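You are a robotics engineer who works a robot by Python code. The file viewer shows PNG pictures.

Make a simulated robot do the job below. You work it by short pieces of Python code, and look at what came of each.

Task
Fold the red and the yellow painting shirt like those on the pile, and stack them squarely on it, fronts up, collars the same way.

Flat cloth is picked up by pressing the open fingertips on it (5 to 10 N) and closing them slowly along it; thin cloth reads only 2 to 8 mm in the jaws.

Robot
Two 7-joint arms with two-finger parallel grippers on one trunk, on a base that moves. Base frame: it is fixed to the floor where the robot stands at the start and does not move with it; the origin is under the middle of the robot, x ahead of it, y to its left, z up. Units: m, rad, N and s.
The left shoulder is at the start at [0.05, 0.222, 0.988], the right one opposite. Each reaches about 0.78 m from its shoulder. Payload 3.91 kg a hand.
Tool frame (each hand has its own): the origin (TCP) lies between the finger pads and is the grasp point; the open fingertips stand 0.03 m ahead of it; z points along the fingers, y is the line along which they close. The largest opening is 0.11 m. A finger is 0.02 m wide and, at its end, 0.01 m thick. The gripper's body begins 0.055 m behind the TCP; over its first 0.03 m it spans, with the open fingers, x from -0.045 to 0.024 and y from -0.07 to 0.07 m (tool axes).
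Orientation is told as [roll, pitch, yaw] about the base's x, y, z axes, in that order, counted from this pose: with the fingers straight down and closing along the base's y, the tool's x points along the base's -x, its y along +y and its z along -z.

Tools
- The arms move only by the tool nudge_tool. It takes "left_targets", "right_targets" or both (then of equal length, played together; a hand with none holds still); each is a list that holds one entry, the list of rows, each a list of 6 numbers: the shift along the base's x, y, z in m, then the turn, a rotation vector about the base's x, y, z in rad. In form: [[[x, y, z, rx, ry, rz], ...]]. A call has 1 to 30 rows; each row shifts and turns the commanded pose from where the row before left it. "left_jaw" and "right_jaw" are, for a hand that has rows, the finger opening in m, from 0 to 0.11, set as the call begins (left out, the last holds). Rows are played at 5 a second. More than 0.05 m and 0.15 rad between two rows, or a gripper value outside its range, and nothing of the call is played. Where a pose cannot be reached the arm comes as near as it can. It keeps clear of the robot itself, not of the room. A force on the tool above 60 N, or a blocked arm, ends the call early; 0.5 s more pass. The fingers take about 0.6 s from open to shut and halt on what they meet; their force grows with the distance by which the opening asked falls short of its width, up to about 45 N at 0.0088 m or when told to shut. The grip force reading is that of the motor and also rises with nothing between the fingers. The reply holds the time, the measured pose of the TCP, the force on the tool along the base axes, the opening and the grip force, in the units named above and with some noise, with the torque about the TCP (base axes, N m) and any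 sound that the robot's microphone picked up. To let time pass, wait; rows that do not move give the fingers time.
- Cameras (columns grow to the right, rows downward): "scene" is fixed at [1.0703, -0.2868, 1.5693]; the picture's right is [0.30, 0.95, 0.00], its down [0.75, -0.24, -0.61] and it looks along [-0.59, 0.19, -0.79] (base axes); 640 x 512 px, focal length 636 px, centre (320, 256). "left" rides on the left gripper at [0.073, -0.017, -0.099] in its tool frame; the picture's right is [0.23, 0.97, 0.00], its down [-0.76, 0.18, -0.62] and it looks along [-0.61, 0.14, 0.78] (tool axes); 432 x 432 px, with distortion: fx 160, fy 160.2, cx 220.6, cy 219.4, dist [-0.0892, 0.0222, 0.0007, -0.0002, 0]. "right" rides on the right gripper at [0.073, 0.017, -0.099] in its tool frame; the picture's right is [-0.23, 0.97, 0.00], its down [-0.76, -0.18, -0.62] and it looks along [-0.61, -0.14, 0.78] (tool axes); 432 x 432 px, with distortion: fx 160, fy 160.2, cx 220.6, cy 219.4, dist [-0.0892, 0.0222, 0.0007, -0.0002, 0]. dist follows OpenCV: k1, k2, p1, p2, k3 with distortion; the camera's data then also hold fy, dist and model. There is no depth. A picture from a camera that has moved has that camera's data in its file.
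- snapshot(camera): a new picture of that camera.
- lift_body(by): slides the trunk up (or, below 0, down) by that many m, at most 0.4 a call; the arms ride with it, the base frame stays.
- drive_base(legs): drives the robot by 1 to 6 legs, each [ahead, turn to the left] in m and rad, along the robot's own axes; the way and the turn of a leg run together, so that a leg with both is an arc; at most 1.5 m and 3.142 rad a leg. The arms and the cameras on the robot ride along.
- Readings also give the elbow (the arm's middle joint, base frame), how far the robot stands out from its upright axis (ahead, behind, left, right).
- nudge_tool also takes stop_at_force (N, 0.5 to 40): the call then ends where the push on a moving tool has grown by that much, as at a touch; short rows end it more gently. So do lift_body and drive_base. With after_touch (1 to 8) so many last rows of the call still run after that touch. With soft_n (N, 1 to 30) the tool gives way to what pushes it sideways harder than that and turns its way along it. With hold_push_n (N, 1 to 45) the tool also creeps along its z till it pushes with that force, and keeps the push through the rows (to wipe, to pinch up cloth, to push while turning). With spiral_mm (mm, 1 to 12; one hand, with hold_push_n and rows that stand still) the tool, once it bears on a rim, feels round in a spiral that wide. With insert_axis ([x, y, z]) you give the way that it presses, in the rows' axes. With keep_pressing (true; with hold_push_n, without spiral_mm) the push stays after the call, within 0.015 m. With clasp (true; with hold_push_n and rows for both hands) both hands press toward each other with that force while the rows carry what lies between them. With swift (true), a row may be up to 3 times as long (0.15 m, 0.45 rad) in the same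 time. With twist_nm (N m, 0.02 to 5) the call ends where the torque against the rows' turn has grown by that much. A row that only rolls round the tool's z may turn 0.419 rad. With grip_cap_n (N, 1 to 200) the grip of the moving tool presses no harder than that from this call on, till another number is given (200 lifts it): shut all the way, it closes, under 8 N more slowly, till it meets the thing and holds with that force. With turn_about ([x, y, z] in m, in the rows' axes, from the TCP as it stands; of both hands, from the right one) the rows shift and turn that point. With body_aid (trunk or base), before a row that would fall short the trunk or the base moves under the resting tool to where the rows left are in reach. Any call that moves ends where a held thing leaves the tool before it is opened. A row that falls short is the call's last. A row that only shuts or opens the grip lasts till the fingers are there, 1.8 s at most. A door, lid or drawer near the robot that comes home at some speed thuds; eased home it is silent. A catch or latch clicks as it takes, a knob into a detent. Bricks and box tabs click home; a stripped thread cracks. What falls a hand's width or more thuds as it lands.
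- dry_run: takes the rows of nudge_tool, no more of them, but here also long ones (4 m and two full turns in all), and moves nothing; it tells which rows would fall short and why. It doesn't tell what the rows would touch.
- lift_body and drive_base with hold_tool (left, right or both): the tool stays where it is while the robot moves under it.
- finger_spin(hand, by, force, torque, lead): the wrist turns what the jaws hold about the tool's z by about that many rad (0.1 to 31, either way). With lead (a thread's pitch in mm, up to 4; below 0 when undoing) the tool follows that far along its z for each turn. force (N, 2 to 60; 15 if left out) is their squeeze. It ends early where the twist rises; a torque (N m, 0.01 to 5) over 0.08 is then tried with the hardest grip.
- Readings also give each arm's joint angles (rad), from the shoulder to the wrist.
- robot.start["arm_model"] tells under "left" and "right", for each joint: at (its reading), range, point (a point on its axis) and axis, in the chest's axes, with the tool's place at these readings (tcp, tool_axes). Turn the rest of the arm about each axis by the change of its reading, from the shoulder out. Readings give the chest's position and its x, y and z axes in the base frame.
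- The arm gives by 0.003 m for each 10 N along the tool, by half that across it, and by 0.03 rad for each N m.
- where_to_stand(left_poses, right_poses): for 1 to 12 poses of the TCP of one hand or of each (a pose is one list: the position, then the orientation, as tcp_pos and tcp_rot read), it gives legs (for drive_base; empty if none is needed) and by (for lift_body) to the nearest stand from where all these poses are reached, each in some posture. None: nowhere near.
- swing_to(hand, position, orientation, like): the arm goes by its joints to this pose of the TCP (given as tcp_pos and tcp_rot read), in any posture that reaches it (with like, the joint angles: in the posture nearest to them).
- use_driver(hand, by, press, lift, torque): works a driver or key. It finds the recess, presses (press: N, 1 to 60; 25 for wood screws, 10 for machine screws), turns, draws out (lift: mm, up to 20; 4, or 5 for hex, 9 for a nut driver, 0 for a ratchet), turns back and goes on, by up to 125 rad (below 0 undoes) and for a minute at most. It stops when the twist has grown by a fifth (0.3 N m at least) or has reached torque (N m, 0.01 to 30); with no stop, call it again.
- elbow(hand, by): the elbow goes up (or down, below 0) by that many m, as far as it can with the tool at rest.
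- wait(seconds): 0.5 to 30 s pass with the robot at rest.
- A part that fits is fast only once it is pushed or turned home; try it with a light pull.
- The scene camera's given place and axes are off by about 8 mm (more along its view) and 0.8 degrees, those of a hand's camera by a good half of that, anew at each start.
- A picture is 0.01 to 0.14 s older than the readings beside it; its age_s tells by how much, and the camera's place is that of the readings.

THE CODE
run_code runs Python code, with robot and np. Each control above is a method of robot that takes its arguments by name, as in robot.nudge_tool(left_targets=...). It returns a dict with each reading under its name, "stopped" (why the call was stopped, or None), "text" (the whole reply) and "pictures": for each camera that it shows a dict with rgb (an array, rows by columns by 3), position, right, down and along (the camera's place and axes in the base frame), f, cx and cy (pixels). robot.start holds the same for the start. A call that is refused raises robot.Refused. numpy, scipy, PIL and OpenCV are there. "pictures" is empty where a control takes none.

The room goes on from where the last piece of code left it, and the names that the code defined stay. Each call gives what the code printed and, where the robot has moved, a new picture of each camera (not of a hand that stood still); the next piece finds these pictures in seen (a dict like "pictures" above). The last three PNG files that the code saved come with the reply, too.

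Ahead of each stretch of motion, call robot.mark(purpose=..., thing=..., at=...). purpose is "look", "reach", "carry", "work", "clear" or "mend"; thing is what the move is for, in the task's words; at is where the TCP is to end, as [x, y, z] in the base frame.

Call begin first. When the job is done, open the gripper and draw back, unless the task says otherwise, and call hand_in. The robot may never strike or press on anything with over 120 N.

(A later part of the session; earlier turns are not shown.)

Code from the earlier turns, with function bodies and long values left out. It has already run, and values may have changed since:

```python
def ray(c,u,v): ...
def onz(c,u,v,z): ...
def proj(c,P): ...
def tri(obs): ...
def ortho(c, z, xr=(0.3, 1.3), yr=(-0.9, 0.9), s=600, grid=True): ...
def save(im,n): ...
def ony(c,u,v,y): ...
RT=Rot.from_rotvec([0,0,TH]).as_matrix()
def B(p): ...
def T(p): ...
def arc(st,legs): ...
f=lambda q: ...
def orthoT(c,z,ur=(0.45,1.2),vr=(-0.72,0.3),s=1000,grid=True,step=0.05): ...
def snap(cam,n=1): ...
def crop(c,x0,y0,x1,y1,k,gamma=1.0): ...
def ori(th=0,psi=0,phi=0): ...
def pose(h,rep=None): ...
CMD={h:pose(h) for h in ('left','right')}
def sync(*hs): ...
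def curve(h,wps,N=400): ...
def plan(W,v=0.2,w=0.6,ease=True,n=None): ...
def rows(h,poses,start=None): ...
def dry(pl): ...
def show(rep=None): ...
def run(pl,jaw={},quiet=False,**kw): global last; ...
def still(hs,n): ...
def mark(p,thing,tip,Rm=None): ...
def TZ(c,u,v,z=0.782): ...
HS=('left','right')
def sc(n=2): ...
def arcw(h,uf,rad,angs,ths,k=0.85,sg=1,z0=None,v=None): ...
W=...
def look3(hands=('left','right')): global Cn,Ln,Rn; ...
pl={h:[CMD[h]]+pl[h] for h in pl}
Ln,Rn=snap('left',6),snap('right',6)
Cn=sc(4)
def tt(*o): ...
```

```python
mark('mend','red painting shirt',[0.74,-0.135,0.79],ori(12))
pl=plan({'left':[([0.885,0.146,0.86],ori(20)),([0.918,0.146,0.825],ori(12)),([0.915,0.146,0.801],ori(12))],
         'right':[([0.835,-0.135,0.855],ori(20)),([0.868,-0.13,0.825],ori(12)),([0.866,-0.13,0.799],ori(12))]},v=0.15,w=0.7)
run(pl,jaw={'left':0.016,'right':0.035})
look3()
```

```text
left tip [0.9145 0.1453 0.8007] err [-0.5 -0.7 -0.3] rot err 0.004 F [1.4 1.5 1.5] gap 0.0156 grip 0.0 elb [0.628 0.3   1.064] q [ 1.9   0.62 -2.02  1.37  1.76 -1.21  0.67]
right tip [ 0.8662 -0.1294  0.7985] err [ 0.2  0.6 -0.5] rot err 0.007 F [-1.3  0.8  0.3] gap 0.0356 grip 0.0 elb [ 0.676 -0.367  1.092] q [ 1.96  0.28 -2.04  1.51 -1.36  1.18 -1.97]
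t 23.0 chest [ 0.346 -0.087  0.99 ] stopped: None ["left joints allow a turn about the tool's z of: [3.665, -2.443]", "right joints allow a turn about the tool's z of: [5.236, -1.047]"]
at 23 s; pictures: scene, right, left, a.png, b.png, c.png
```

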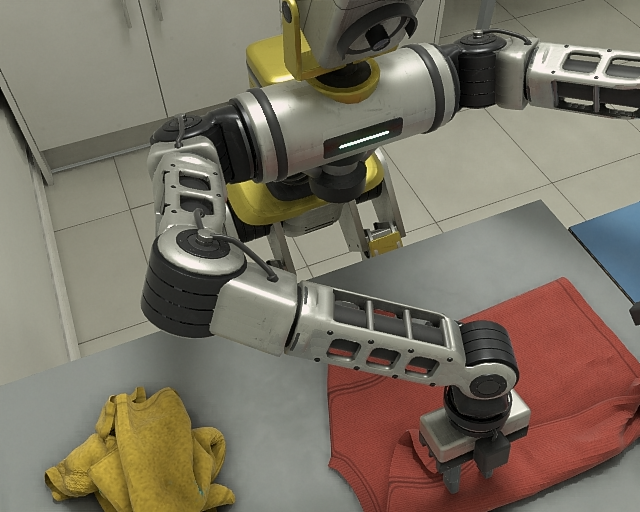

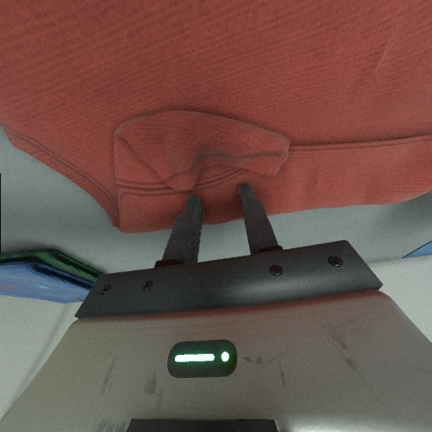

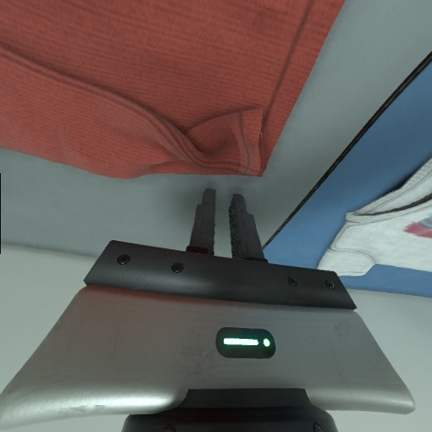

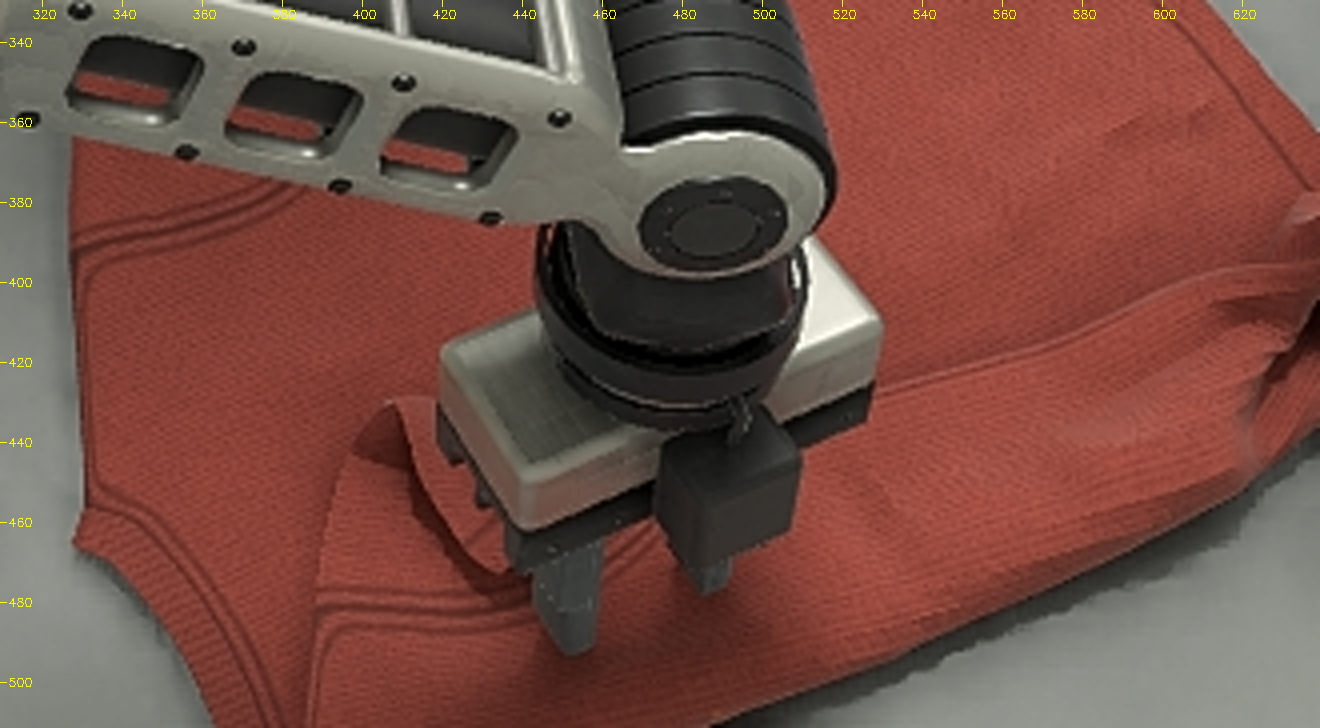

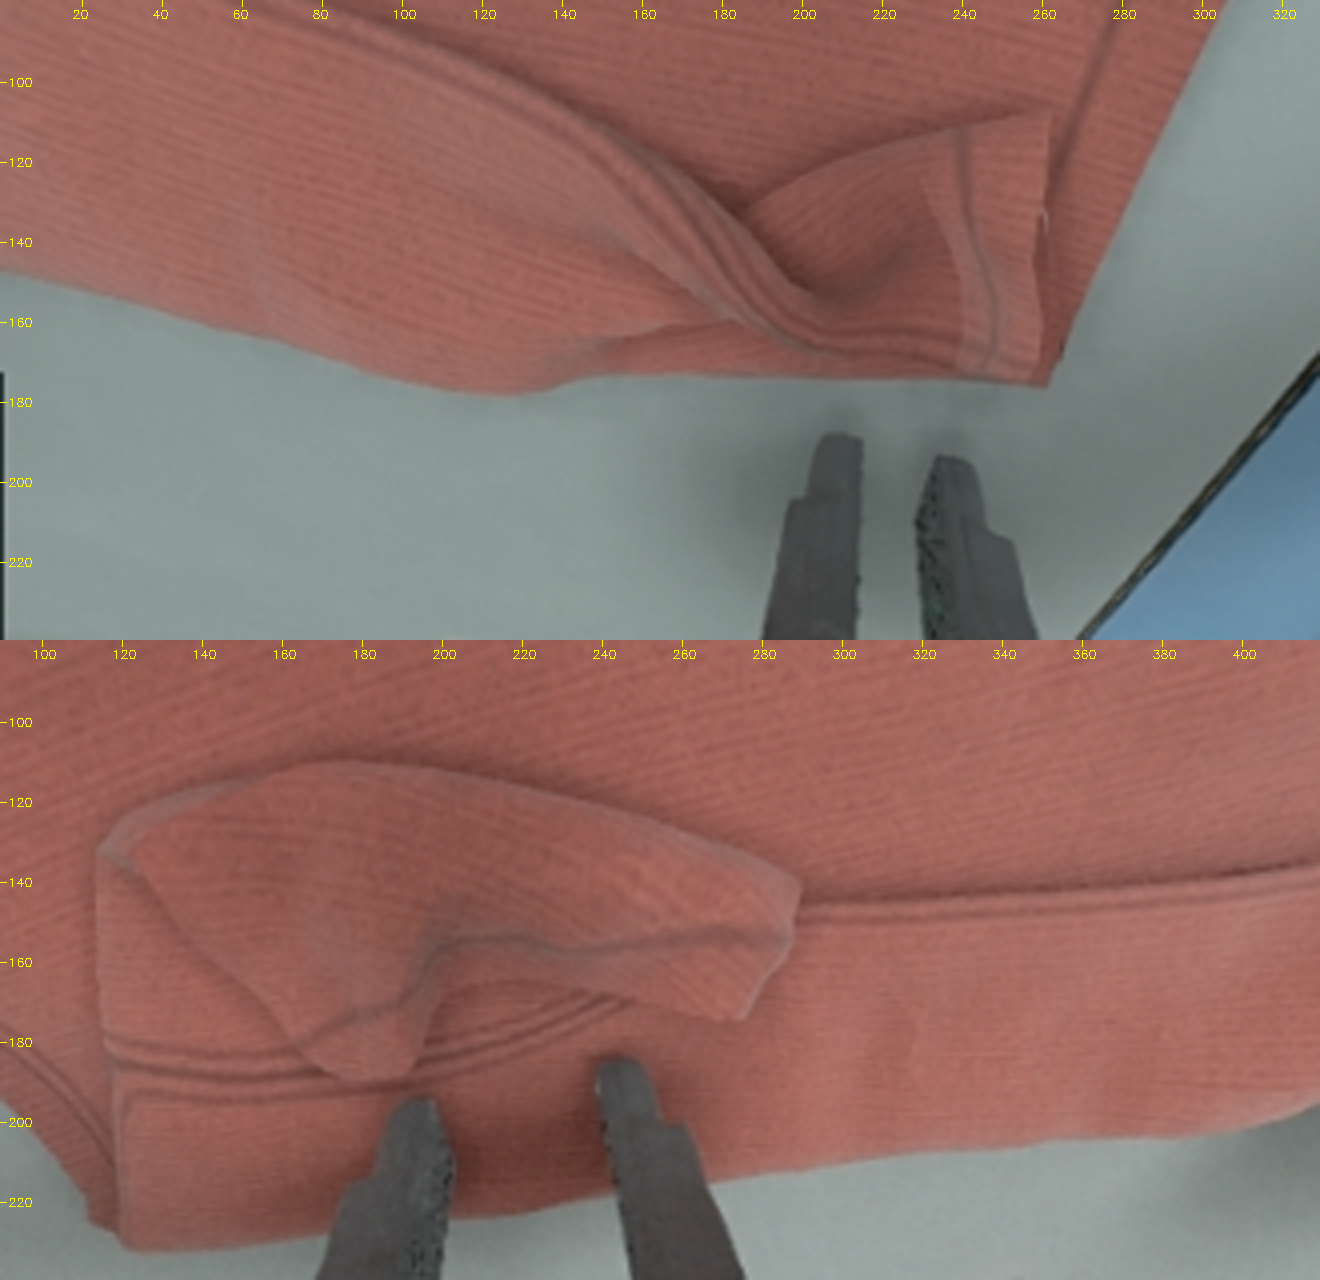

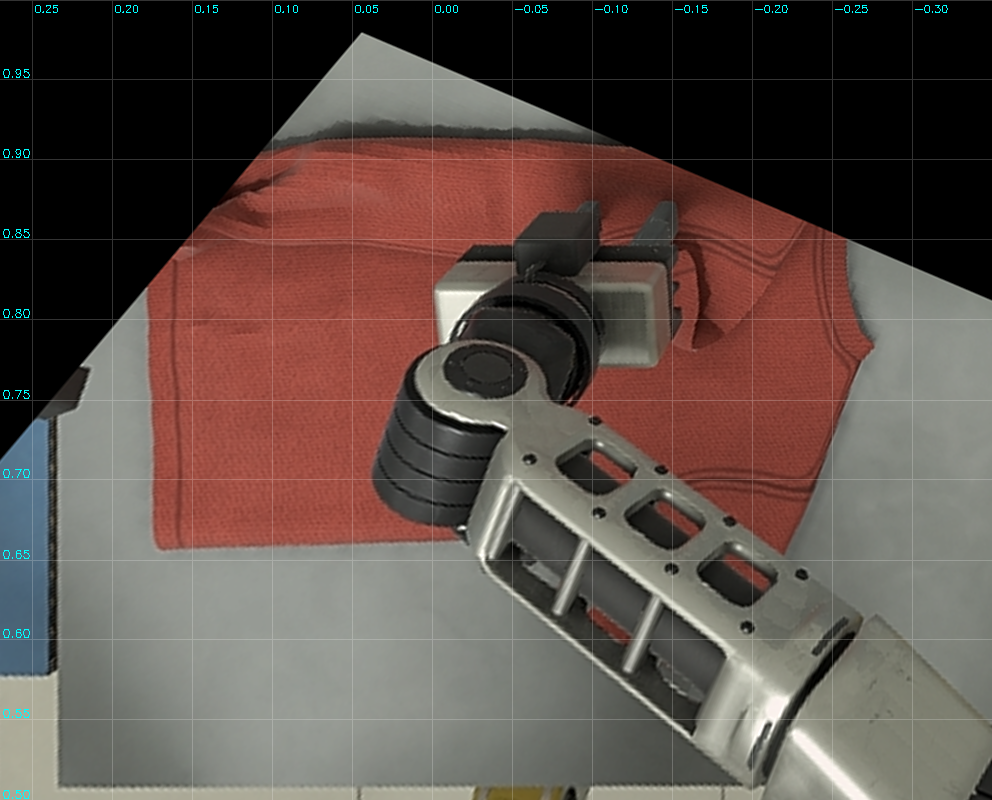

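```python
HIST=[]
MOUNT={}
for h,c in (('left',Ln),('right',Rn)):
    p,Rm=pose(h); Rb=RT@Rm
    MOUNT[h]={k:Rb.T@np.array(c[k]) for k in ('right','down','along')}; MOUNT[h]['position']=Rb.T@(np.array(c['position'])-B(p))
def camat(h,p,Rm):
    c={k:Ln[k] for k in ('f','fy','cx','cy','dist')}; Rb=RT@Rm
    for k in ('right','down','along'): c[k]=Rb@MOUNT[h][k]
    c['position']=B(p)+Rb@MOUNT[h]['position']; return c
Lp=camat('left',[0.7995,0.1459,0.8794],ori(42)); Rp=camat('right',[0.7553,-0.1545,0.88],ori(42))
print('corner tip',tt((Lp,230,171),(Ln,258,172)))
print('hem stitch at edge',tt((Lp,223.5,174),(Ln,244.5,174)))
print('edge mid',tt((Lp,203,172.5),(Ln,203,167)))
print('inner C',tt((Lp,232.5,143),(Ln,261,109)))
print('outer fold',tt((Lp,237,165.5),(Ln,261,176)))
print('seam end',tt((Rp,181,166),(Rn,117,184),(Cn,389,481)))
print('fold end',tt((Rp,174,185.5),(Rn,121,231.5)))
print('sleeve tip',tt((Cn,435,472),(Rn,184,189)), 'cuff low',tt((Cn,491,441),(Rn,274,174)),'cuff mid',tt((Cn,445,461),(Rn,203,166)))
print('collar tip',tt((Rp,166,182),(Rn,111.5,224)))
```

```text
corner tip (array([0.873 , 0.163 , 0.8139]), [0.0004, 0.0004])
hem stitch at edge (array([0.8729, 0.1535, 0.8205]), [0.0004, 0.0004])
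edge mid (array([0.871 , 0.1252, 0.8261]), [0.0007, 0.0007])
inner C (array([0.8412, 0.1553, 0.7902]), [0.0001, 0.0001])
outer fold (array([0.8882, 0.1749, 0.7935]), [0.0, 0.0])
seam end (array([ 0.8333, -0.2165,  0.7926]), [0.0007, 0.0009, 0.0004])
fold end (array([ 0.8921, -0.2572,  0.7953]), [0.0006, 0.0006])
sleeve tip (array([ 0.8485, -0.1596,  0.7988]), [0.0029, 0.0029]) cuff low (array([ 0.8437, -0.0839,  0.8127]), [0.0001, 0.0001]) cuff mid (array([ 0.8381, -0.1386,  0.788 ]), [0.0022, 0.0022])
collar tip (array([ 0.8855, -0.2698,  0.7868]), [0.0001, 0.0001])
at 23 s; pictures: none, as the robot has not moved
```

```python
mark('mend','red painting shirt',[0.836,-0.147,0.793],ori(0))
pl=plan({'left':[([0.915,0.148,0.835],ori(9,-20)),([0.88,0.152,0.85],ori(3,-65)),([0.866,0.152,0.835],ori(0,-90)),([0.866,0.152,0.802],ori(0,-90))],
         'right':[([0.866,-0.135,0.815],ori(9)),([0.848,-0.144,0.826],ori(3)),([0.837,-0.147,0.818],ori(0)),([0.836,-0.147,0.7935],ori(0))]},v=0.1,w=0.7)
dry(pl)
run(pl,jaw={'left':0.04,'right':0.06})
def look(k=1):
    global Cn,Ln,Rn
    Cn=sc();Ln,Rn=snap('left',2),snap('right',2);HIST.append((Cn,Ln,Rn))
def near(): save(np.hstack([crop(Ln,130,100,310,250,4,0.8),crop(Rn,130,100,310,250,4,0.8)]),'b.png')
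look();near()
```

```text
14 rows: every row is in reach
left tip [0.8656 0.1517 0.8016] err [-0.4 -0.3 -0.4] rot err 0.009 F [ 0.6  1.8 -0.4] gap 0.0395 grip 0.1 elb [0.625 0.311 1.047] q [ 1.84  0.66 -1.89  1.38  1.81 -1.46 -0.92]
right tip [ 0.8366 -0.1468  0.7933] err [ 0.6  0.2 -0.2] rot err 0.009 F [-0.6  0.7  0.5] gap 0.0595 grip 0.1 elb [ 0.677 -0.378  1.081] q [ 1.93  0.32 -2.01  1.46 -1.19  1.31 -2.1 ]
t 26.2 chest [ 0.346 -0.087  0.988] stopped: None ["left joints allow a turn about the tool's z of: [2.094, -4.014]", "right joints allow a turn about the tool's z of: [5.411, -0.873]"]
at 26 s; pictures: scene, right, left, b.png
```

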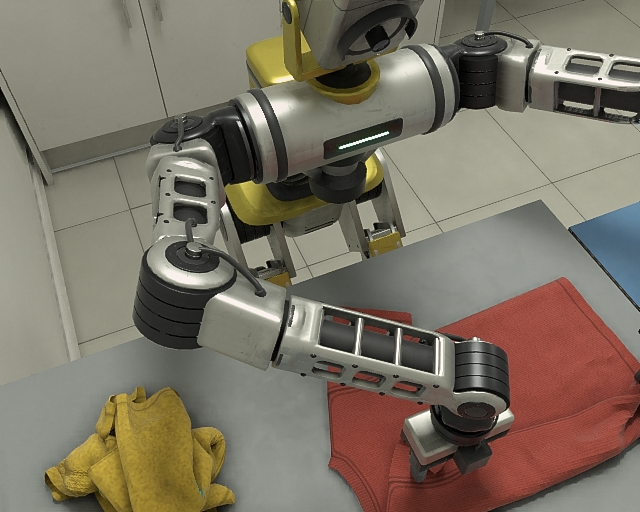

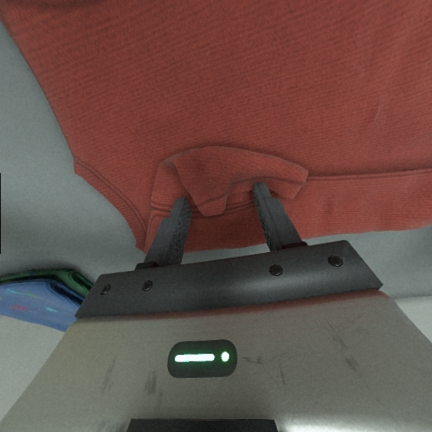

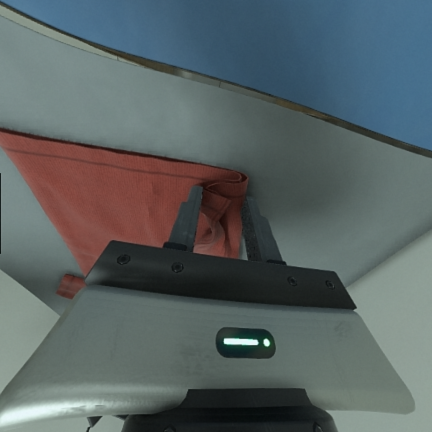

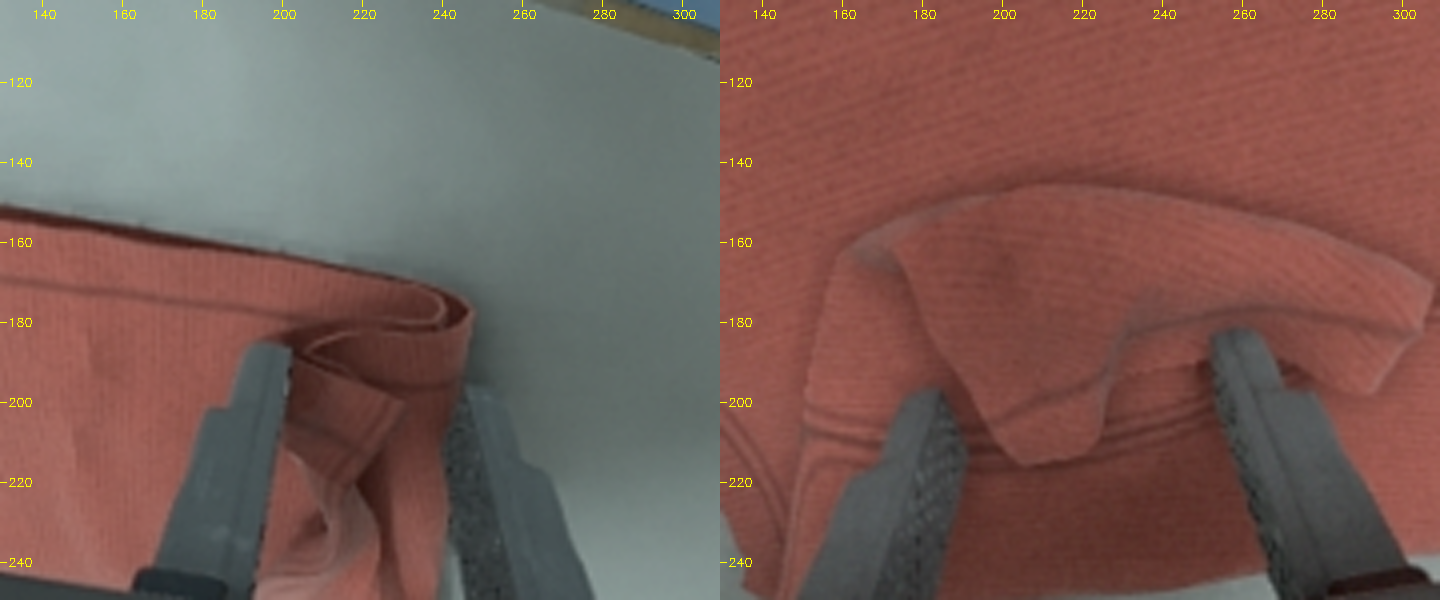

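```python
run(still(HS,5),jaw={'left':0,'right':0},grip_cap_n=30)
look();near()
```

```text
left tip [0.8657 0.152  0.8016] err [-0.3 -0.  -0.4] rot err 0.005 F [ 0.3  0.7 -0.1] gap 0.0026 grip 27.4 elb [0.625 0.31  1.048] q [ 1.84  0.66 -1.89  1.39  1.8  -1.46 -0.92]
right tip [ 0.8366 -0.1468  0.7933] err [ 0.6  0.2 -0.2] rot err 0.009 F [-0.6  0.7  0.6] gap 0.0036 grip 28.3 elb [ 0.677 -0.378  1.081] q [ 1.93  0.32 -2.01  1.46 -1.19  1.31 -2.1 ]
t 29.1 chest [ 0.346 -0.087  0.988] stopped: None ["left joints allow a turn about the tool's z of: [2.094, -4.014]", "right joints allow a turn about the tool's z of: [5.411, -0.873]"]
at 29 s; pictures: scene, right, left, b.png
```

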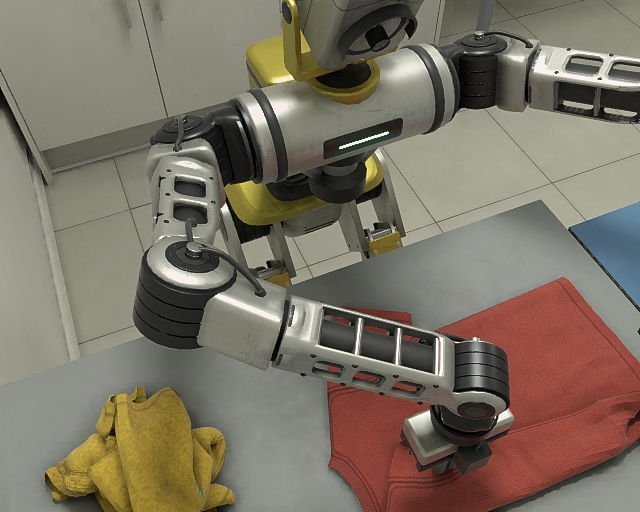

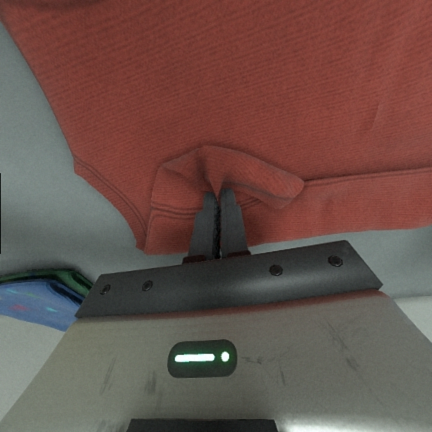

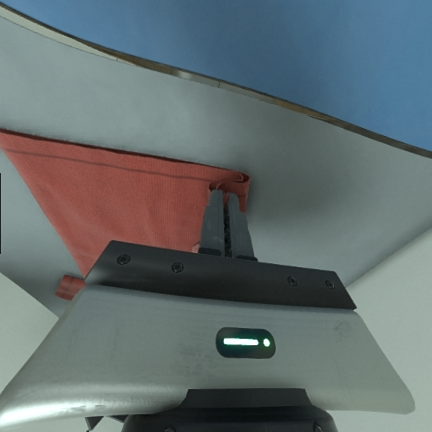

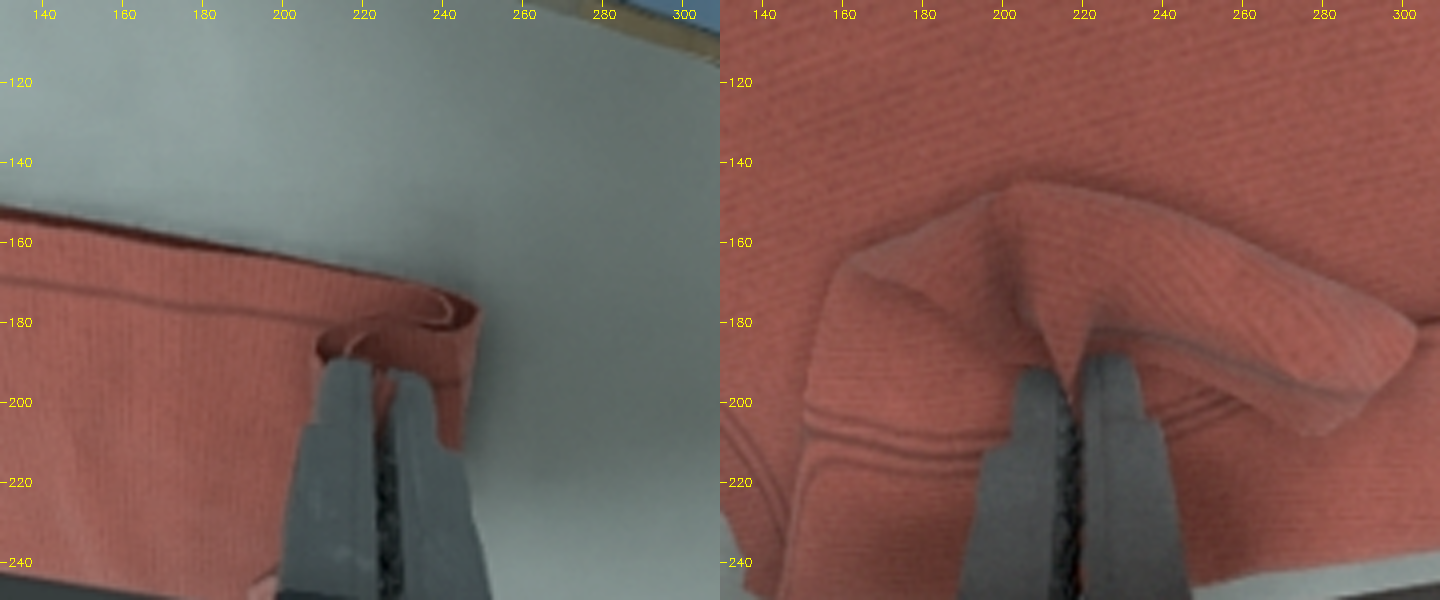

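```python
pl=plan({'left':[([0.872,0.153,0.835],ori(0,-90,0)),([0.895,0.154,0.856],ori(0,-90,2)),([0.935,0.155,0.846],ori(0,-90,8)),([0.958,0.155,0.815],ori(0,-90,12))],
         'right':[([0.85,-0.149,0.875],ori(8)),([0.915,-0.151,0.925],ori(18)),([1.0,-0.153,0.895],ori(28)),([1.048,-0.154,0.845],ori(33))]},v=0.16,w=0.7)
dry(pl)
run(pl)
look();near();save(orthoT(Cn,0.783,(0.5,1.0),(-0.35,0.27),1600),'c.png')
```

```text
12 rows: every row is in reach
left tip [0.958  0.1549 0.8144] err [ 0.  -0.1 -0.6] rot err 0.005 F [0.5 0.4 1.1] gap 0.0026 grip 27.7 elb [0.649 0.275 1.042] q [ 1.79  0.52 -1.85  1.08  1.72 -1.33 -1.06]
right tip [ 1.0492 -0.1532  0.8445] err [ 1.2  0.8 -0.5] rot err 0.007 F [-0.4  1.1 -0.4] gap 0.0036 grip 27.8 elb [ 0.692 -0.316  1.058] q [ 1.84  0.11 -2.04  0.85 -1.5   1.   -2.32]
t 32.0 chest [ 0.346 -0.087  0.989] stopped: None ["left joints allow a turn about the tool's z of: [1.92, -4.189]", "right joints allow a turn about the tool's z of: [5.411, -0.698]"]
at 32 s; pictures: scene, right, left, b.png, c.png
```

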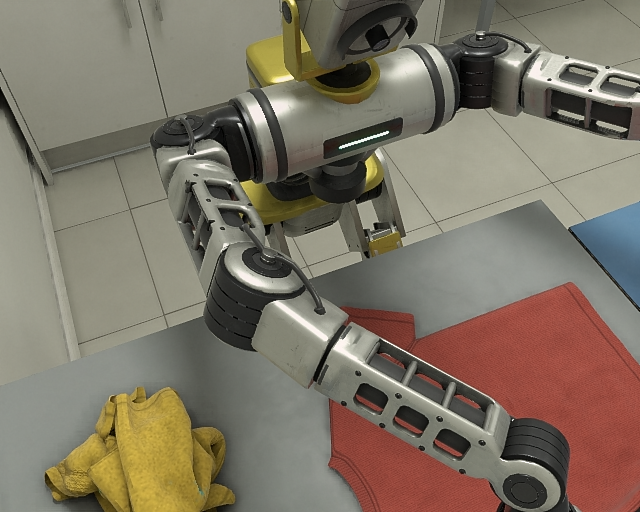

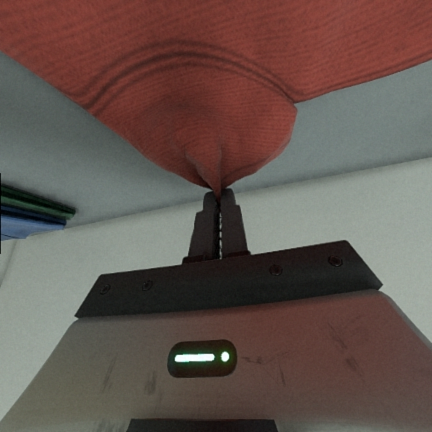

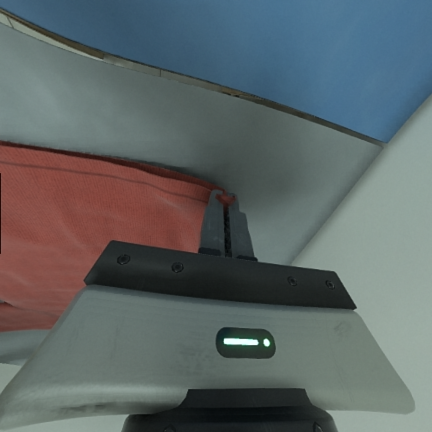

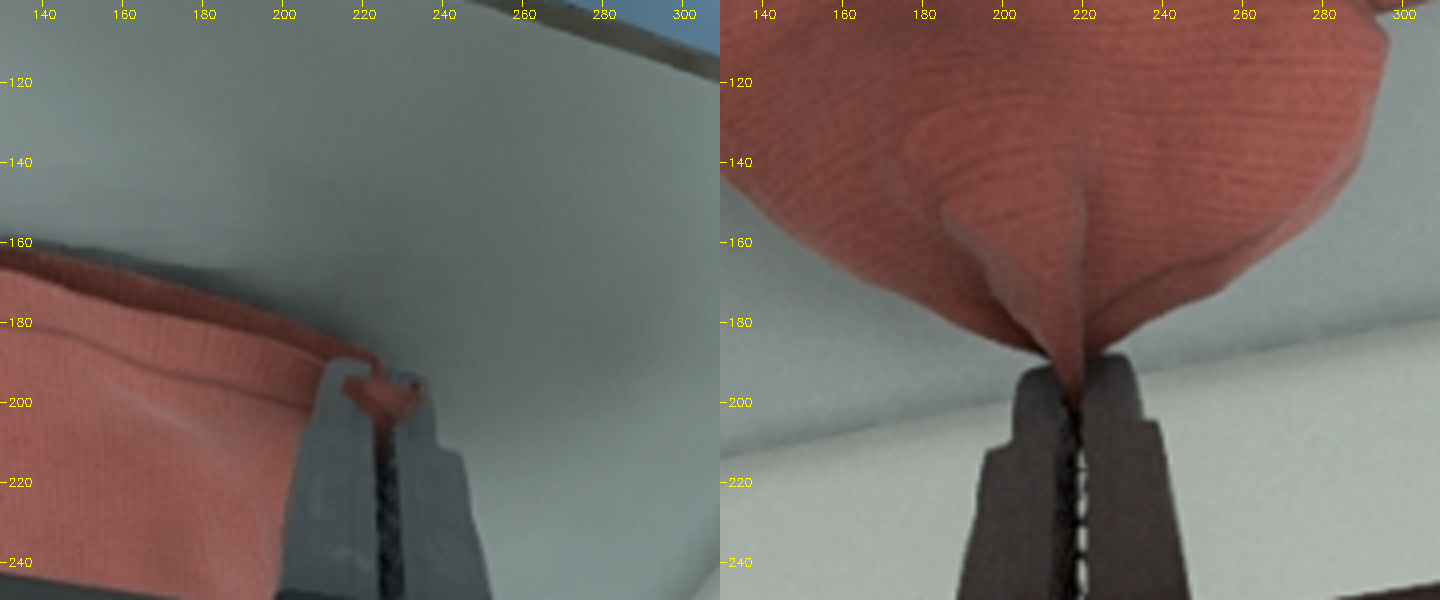

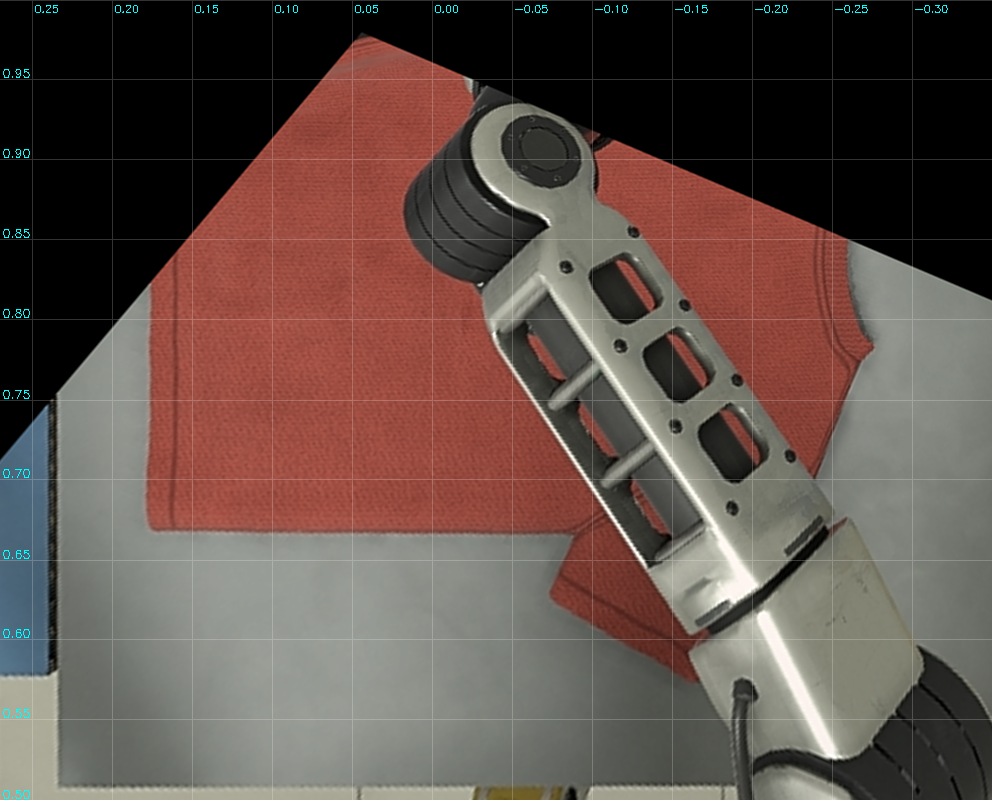

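```python
mark('work','red painting shirt',[0.84,-0.154,0.875],ori(80))
pl=plan({'left':[([0.945,0.155,0.826],ori(0,-90,22)),([0.924,0.155,0.831],ori(0,-90,33)),([0.904,0.155,0.823],ori(0,-90,41)),([0.892,0.155,0.808],ori(0,-90,45))],
         'right':[([1.005,-0.154,0.888],ori(43)),([0.94,-0.154,0.908],ori(56)),([0.882,-0.154,0.90],ori(69)),([0.845,-0.154,0.878],ori(79))]},v=0.11,w=0.45)
dry(pl)
run(pl)
look();near();save(orthoT(Cn,0.783,(0.5,1.0),(-0.35,0.27),1600),'c.png');save(crop(Cn,310,330,640,512,4),'a.png')
```

```text
12 rows: every row is in reach
left tip [0.8911 0.1554 0.8078] err [-0.9  0.4 -0.2] rot err 0.003 F [ 1.8 -0.5  2. ] gap 0.0026 grip 26.7 elb [0.562 0.375 1.034] q [ 1.86  0.97 -2.02  2.02  0.85 -0.98 -0.25]
right tip [ 0.8453 -0.1541  0.8781] err [ 0.3 -0.1  0.1] rot err 0.002 F [-0.3  1.6 -1.4] gap 0.0036 grip 28.4 elb [ 0.663 -0.355  1.125] q [ 2.1   0.23 -2.34  2.27 -2.76  1.62 -0.74]
t 35.1 chest [ 0.346 -0.087  0.989] stopped: None ["left joints allow a turn about the tool's z of: [2.967, -3.491]", "right joints allow a turn about the tool's z of: [3.84, -2.618]"]
at 35 s; pictures: scene, right, left, b.png, c.png, a.png
```

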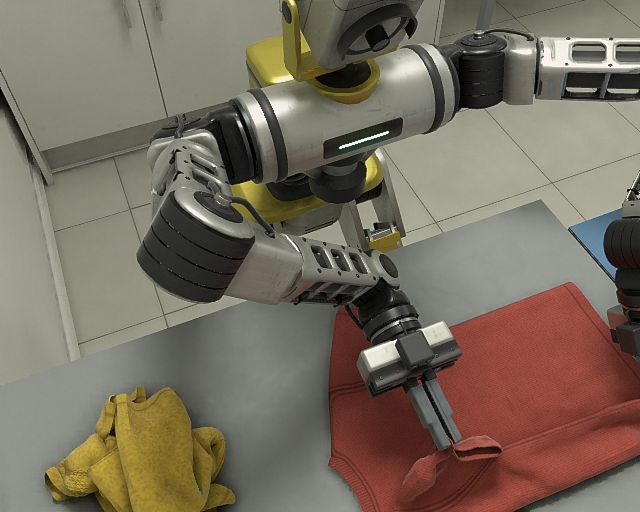

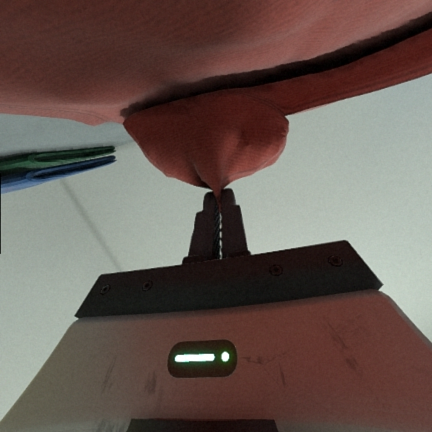

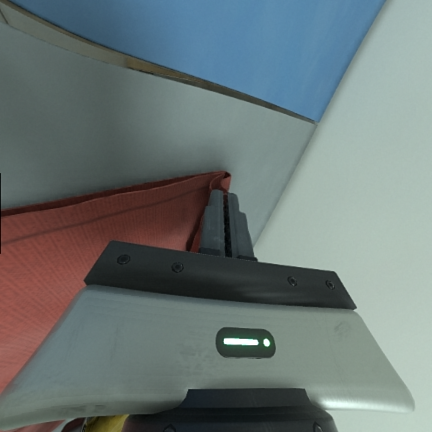

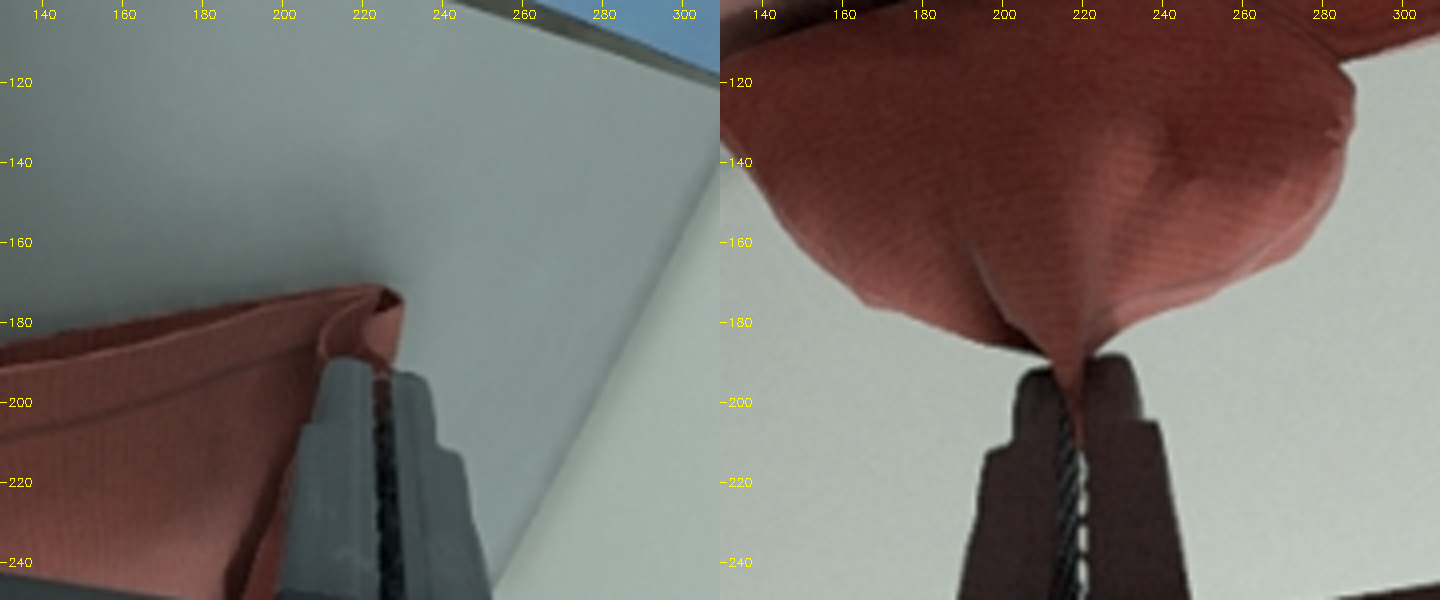

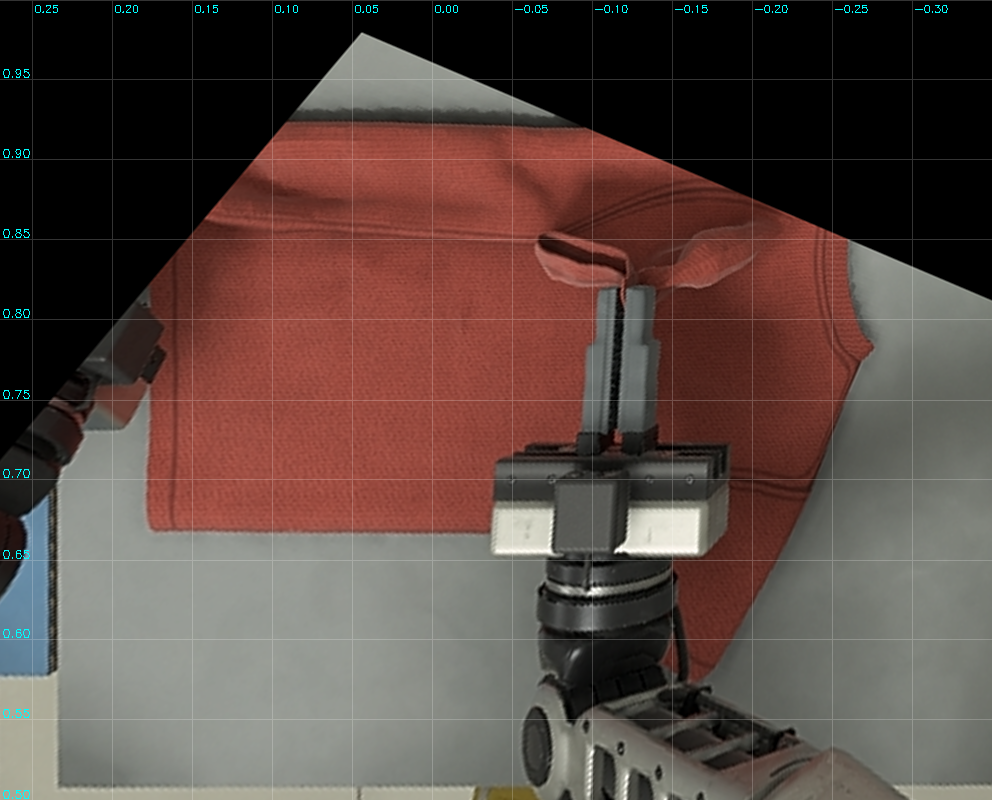

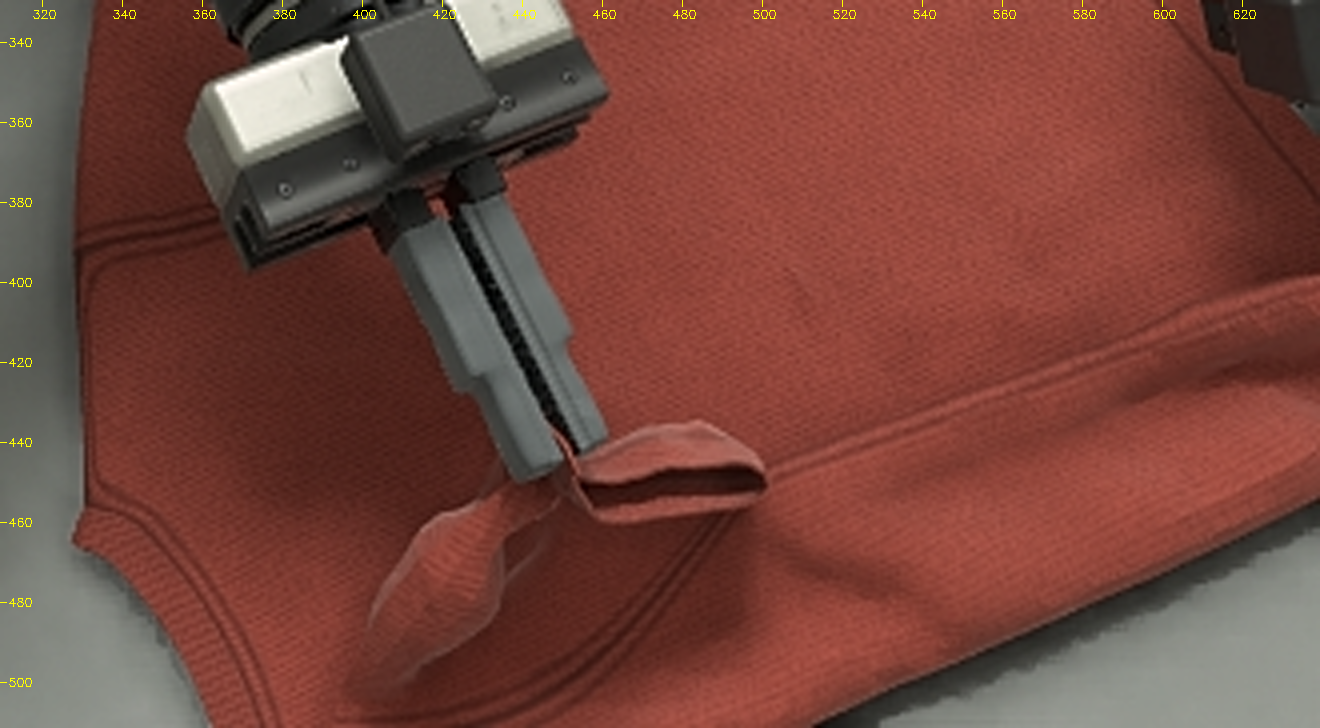

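```python
print(TZ(Ln,229,175,0.79),TZ(Ln,224,171,0.785))
pl=plan({'left':[([0.891,0.155,0.804],ori(0,-90,46)),([0.890,0.155,0.799],ori(0,-90,47))],
         'right':[([0.818,-0.154,0.864],ori(76)),([0.797,-0.154,0.838],ori(66))]},v=0.07,w=0.3)
run(pl)
def full():
    look();near();save(orthoT(Cn,0.783,(0.5,1.0),(-0.35,0.27),1600),'c.png');save(crop(Cn,310,330,640,512,4),'a.png')
full()
```

```text
[0.9183 0.1647 0.79  ] [0.9147 0.1674 0.785 ]
left tip [0.8899 0.155  0.7992] err [-0.1 -0.   0.2] rot err 0.001 F [1.4 0.6 0.6] gap 0.0026 grip 27.2 elb [0.562 0.377 1.027] q [ 1.83  0.98 -2.02  2.04  0.76 -0.97 -0.19]
right tip [ 0.7972 -0.1537  0.8384] err [0.2 0.3 0.4] rot err 0.005 F [ 0.6  1.5 -1.8] gap 0.0036 grip 28.3 elb [ 0.667 -0.361  1.117] q [ 2.07  0.25 -2.26  2.38 -2.58  1.59 -0.76]
t 37.1 chest [ 0.346 -0.087  0.989] stopped: None ["left joints allow a turn about the tool's z of: [3.142, -3.491]", "right joints allow a turn about the tool's z of: [4.189, -2.793]"]
at 37 s; pictures: scene, right, left, b.png, c.png, a.png
```

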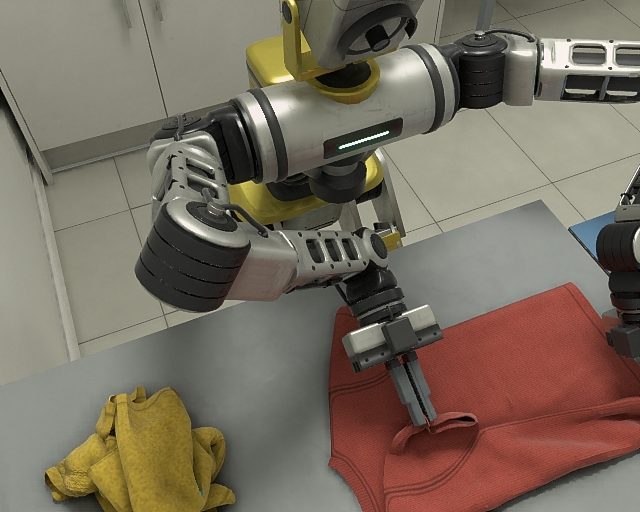

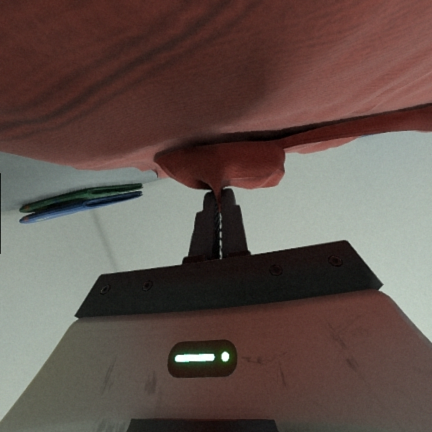

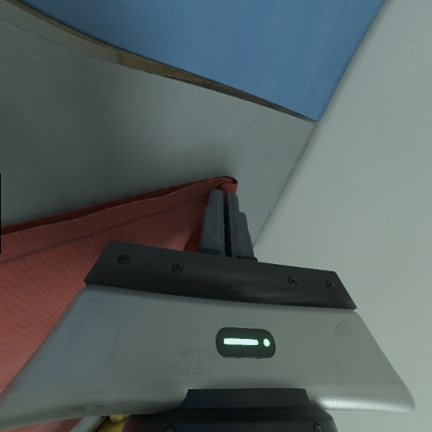

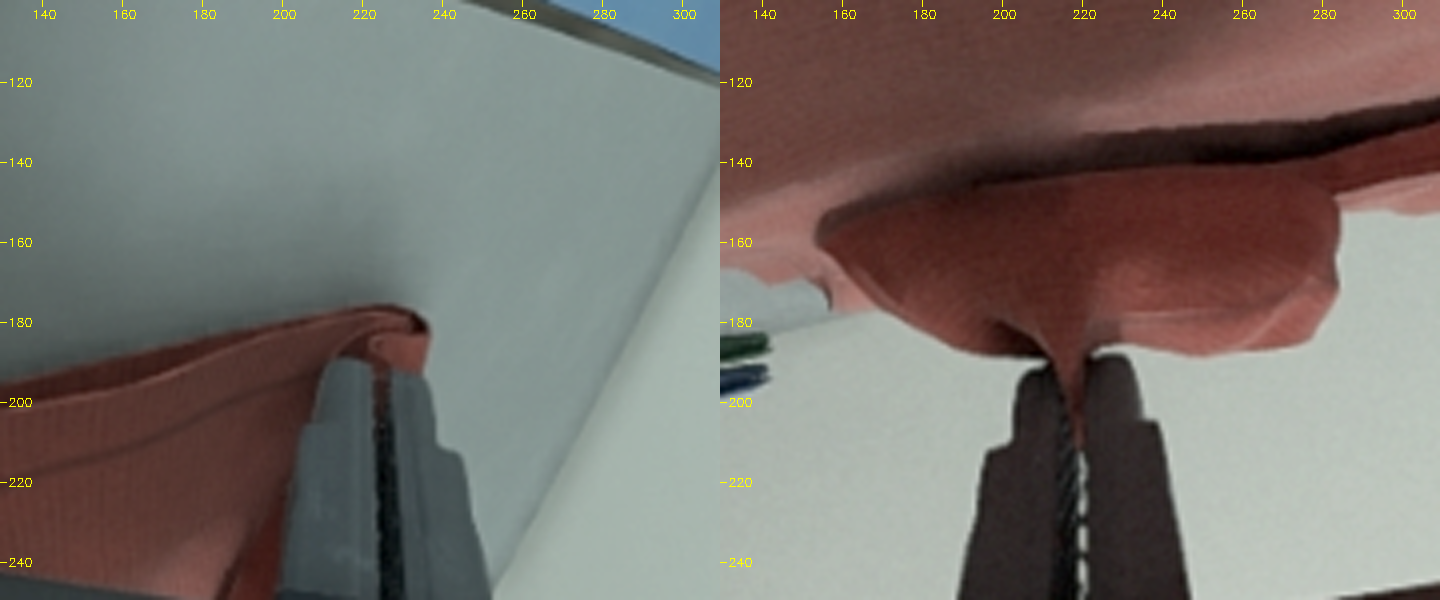

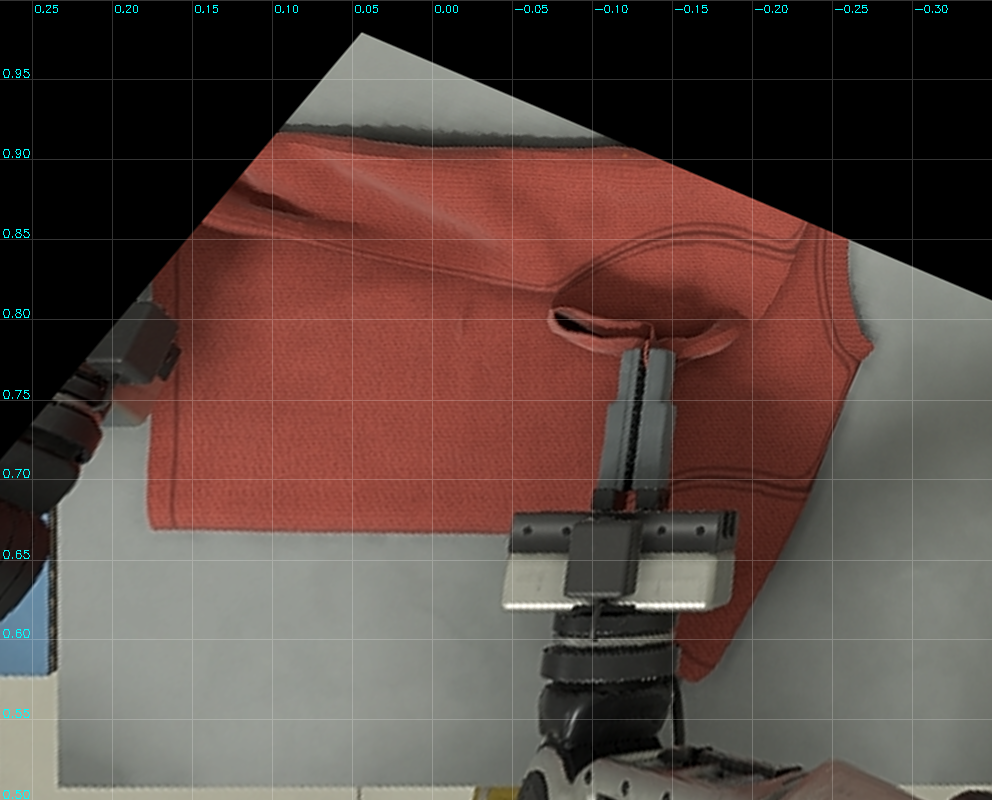

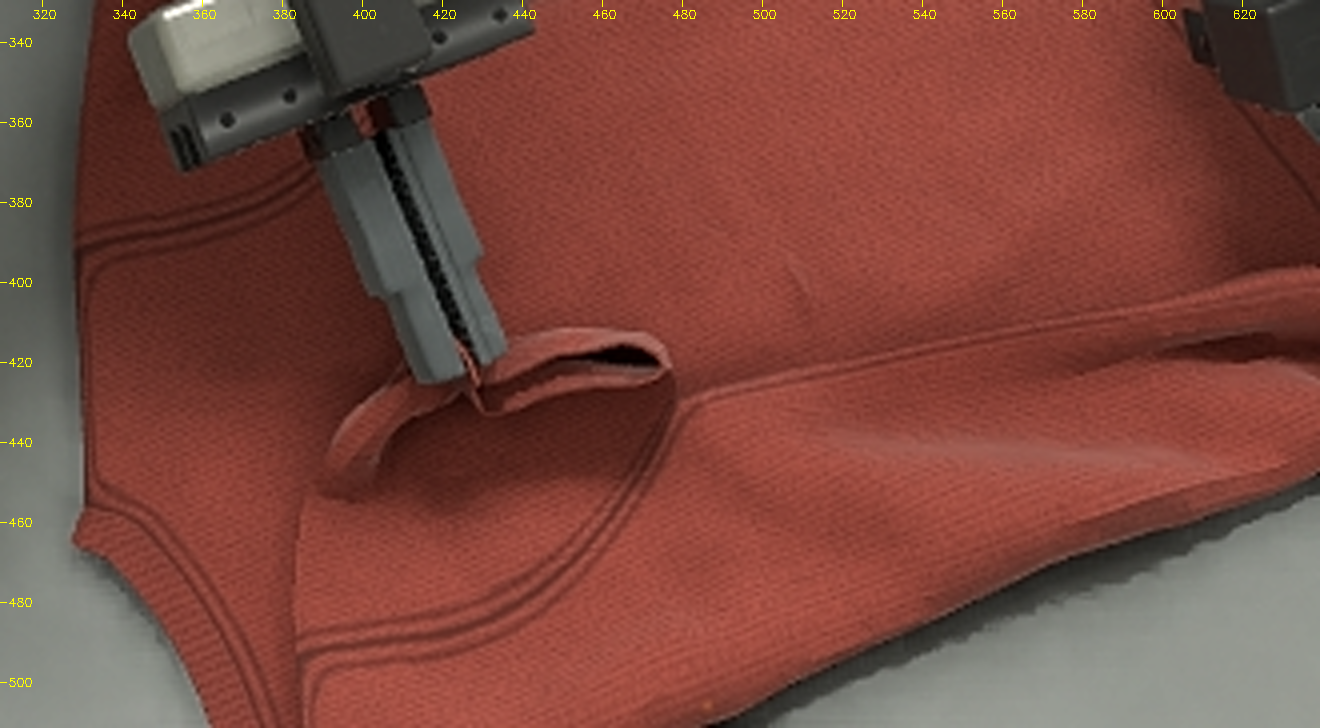

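```python
mark('mend','red painting shirt',[0.852,-0.154,0.885],ori(82))
pl=plan({'right':[([0.812,-0.154,0.868],ori(76)),([0.845,-0.154,0.890],ori(82)),([0.862,-0.154,0.892],ori(84))]},v=0.08,w=0.35)
run(pl)
full()
```

```text
left tip [0.8899 0.155  0.7993] err [-0.1 -0.   0.3] rot err 0.001 F [1.4 0.5 0.6] gap 0.0026 grip 27.6 elb [0.562 0.377 1.027] q [ 1.83  0.98 -2.02  2.04  0.76 -0.97 -0.19]
right tip [ 0.862  -0.1538  0.8921] err [0.  0.2 0.1] rot err 0.009 F [-1.4  0.6 -2.3] gap 0.0036 grip 28.0 elb [ 0.665 -0.351  1.124] q [ 2.1   0.21 -2.37  2.22 -2.84  1.64 -0.72]
t 39.1 chest [ 0.346 -0.087  0.989] stopped: None ["right joints allow a turn about the tool's z of: [3.665, -2.443]"]
at 39 s; pictures: scene, right, b.png, c.png, a.png
```

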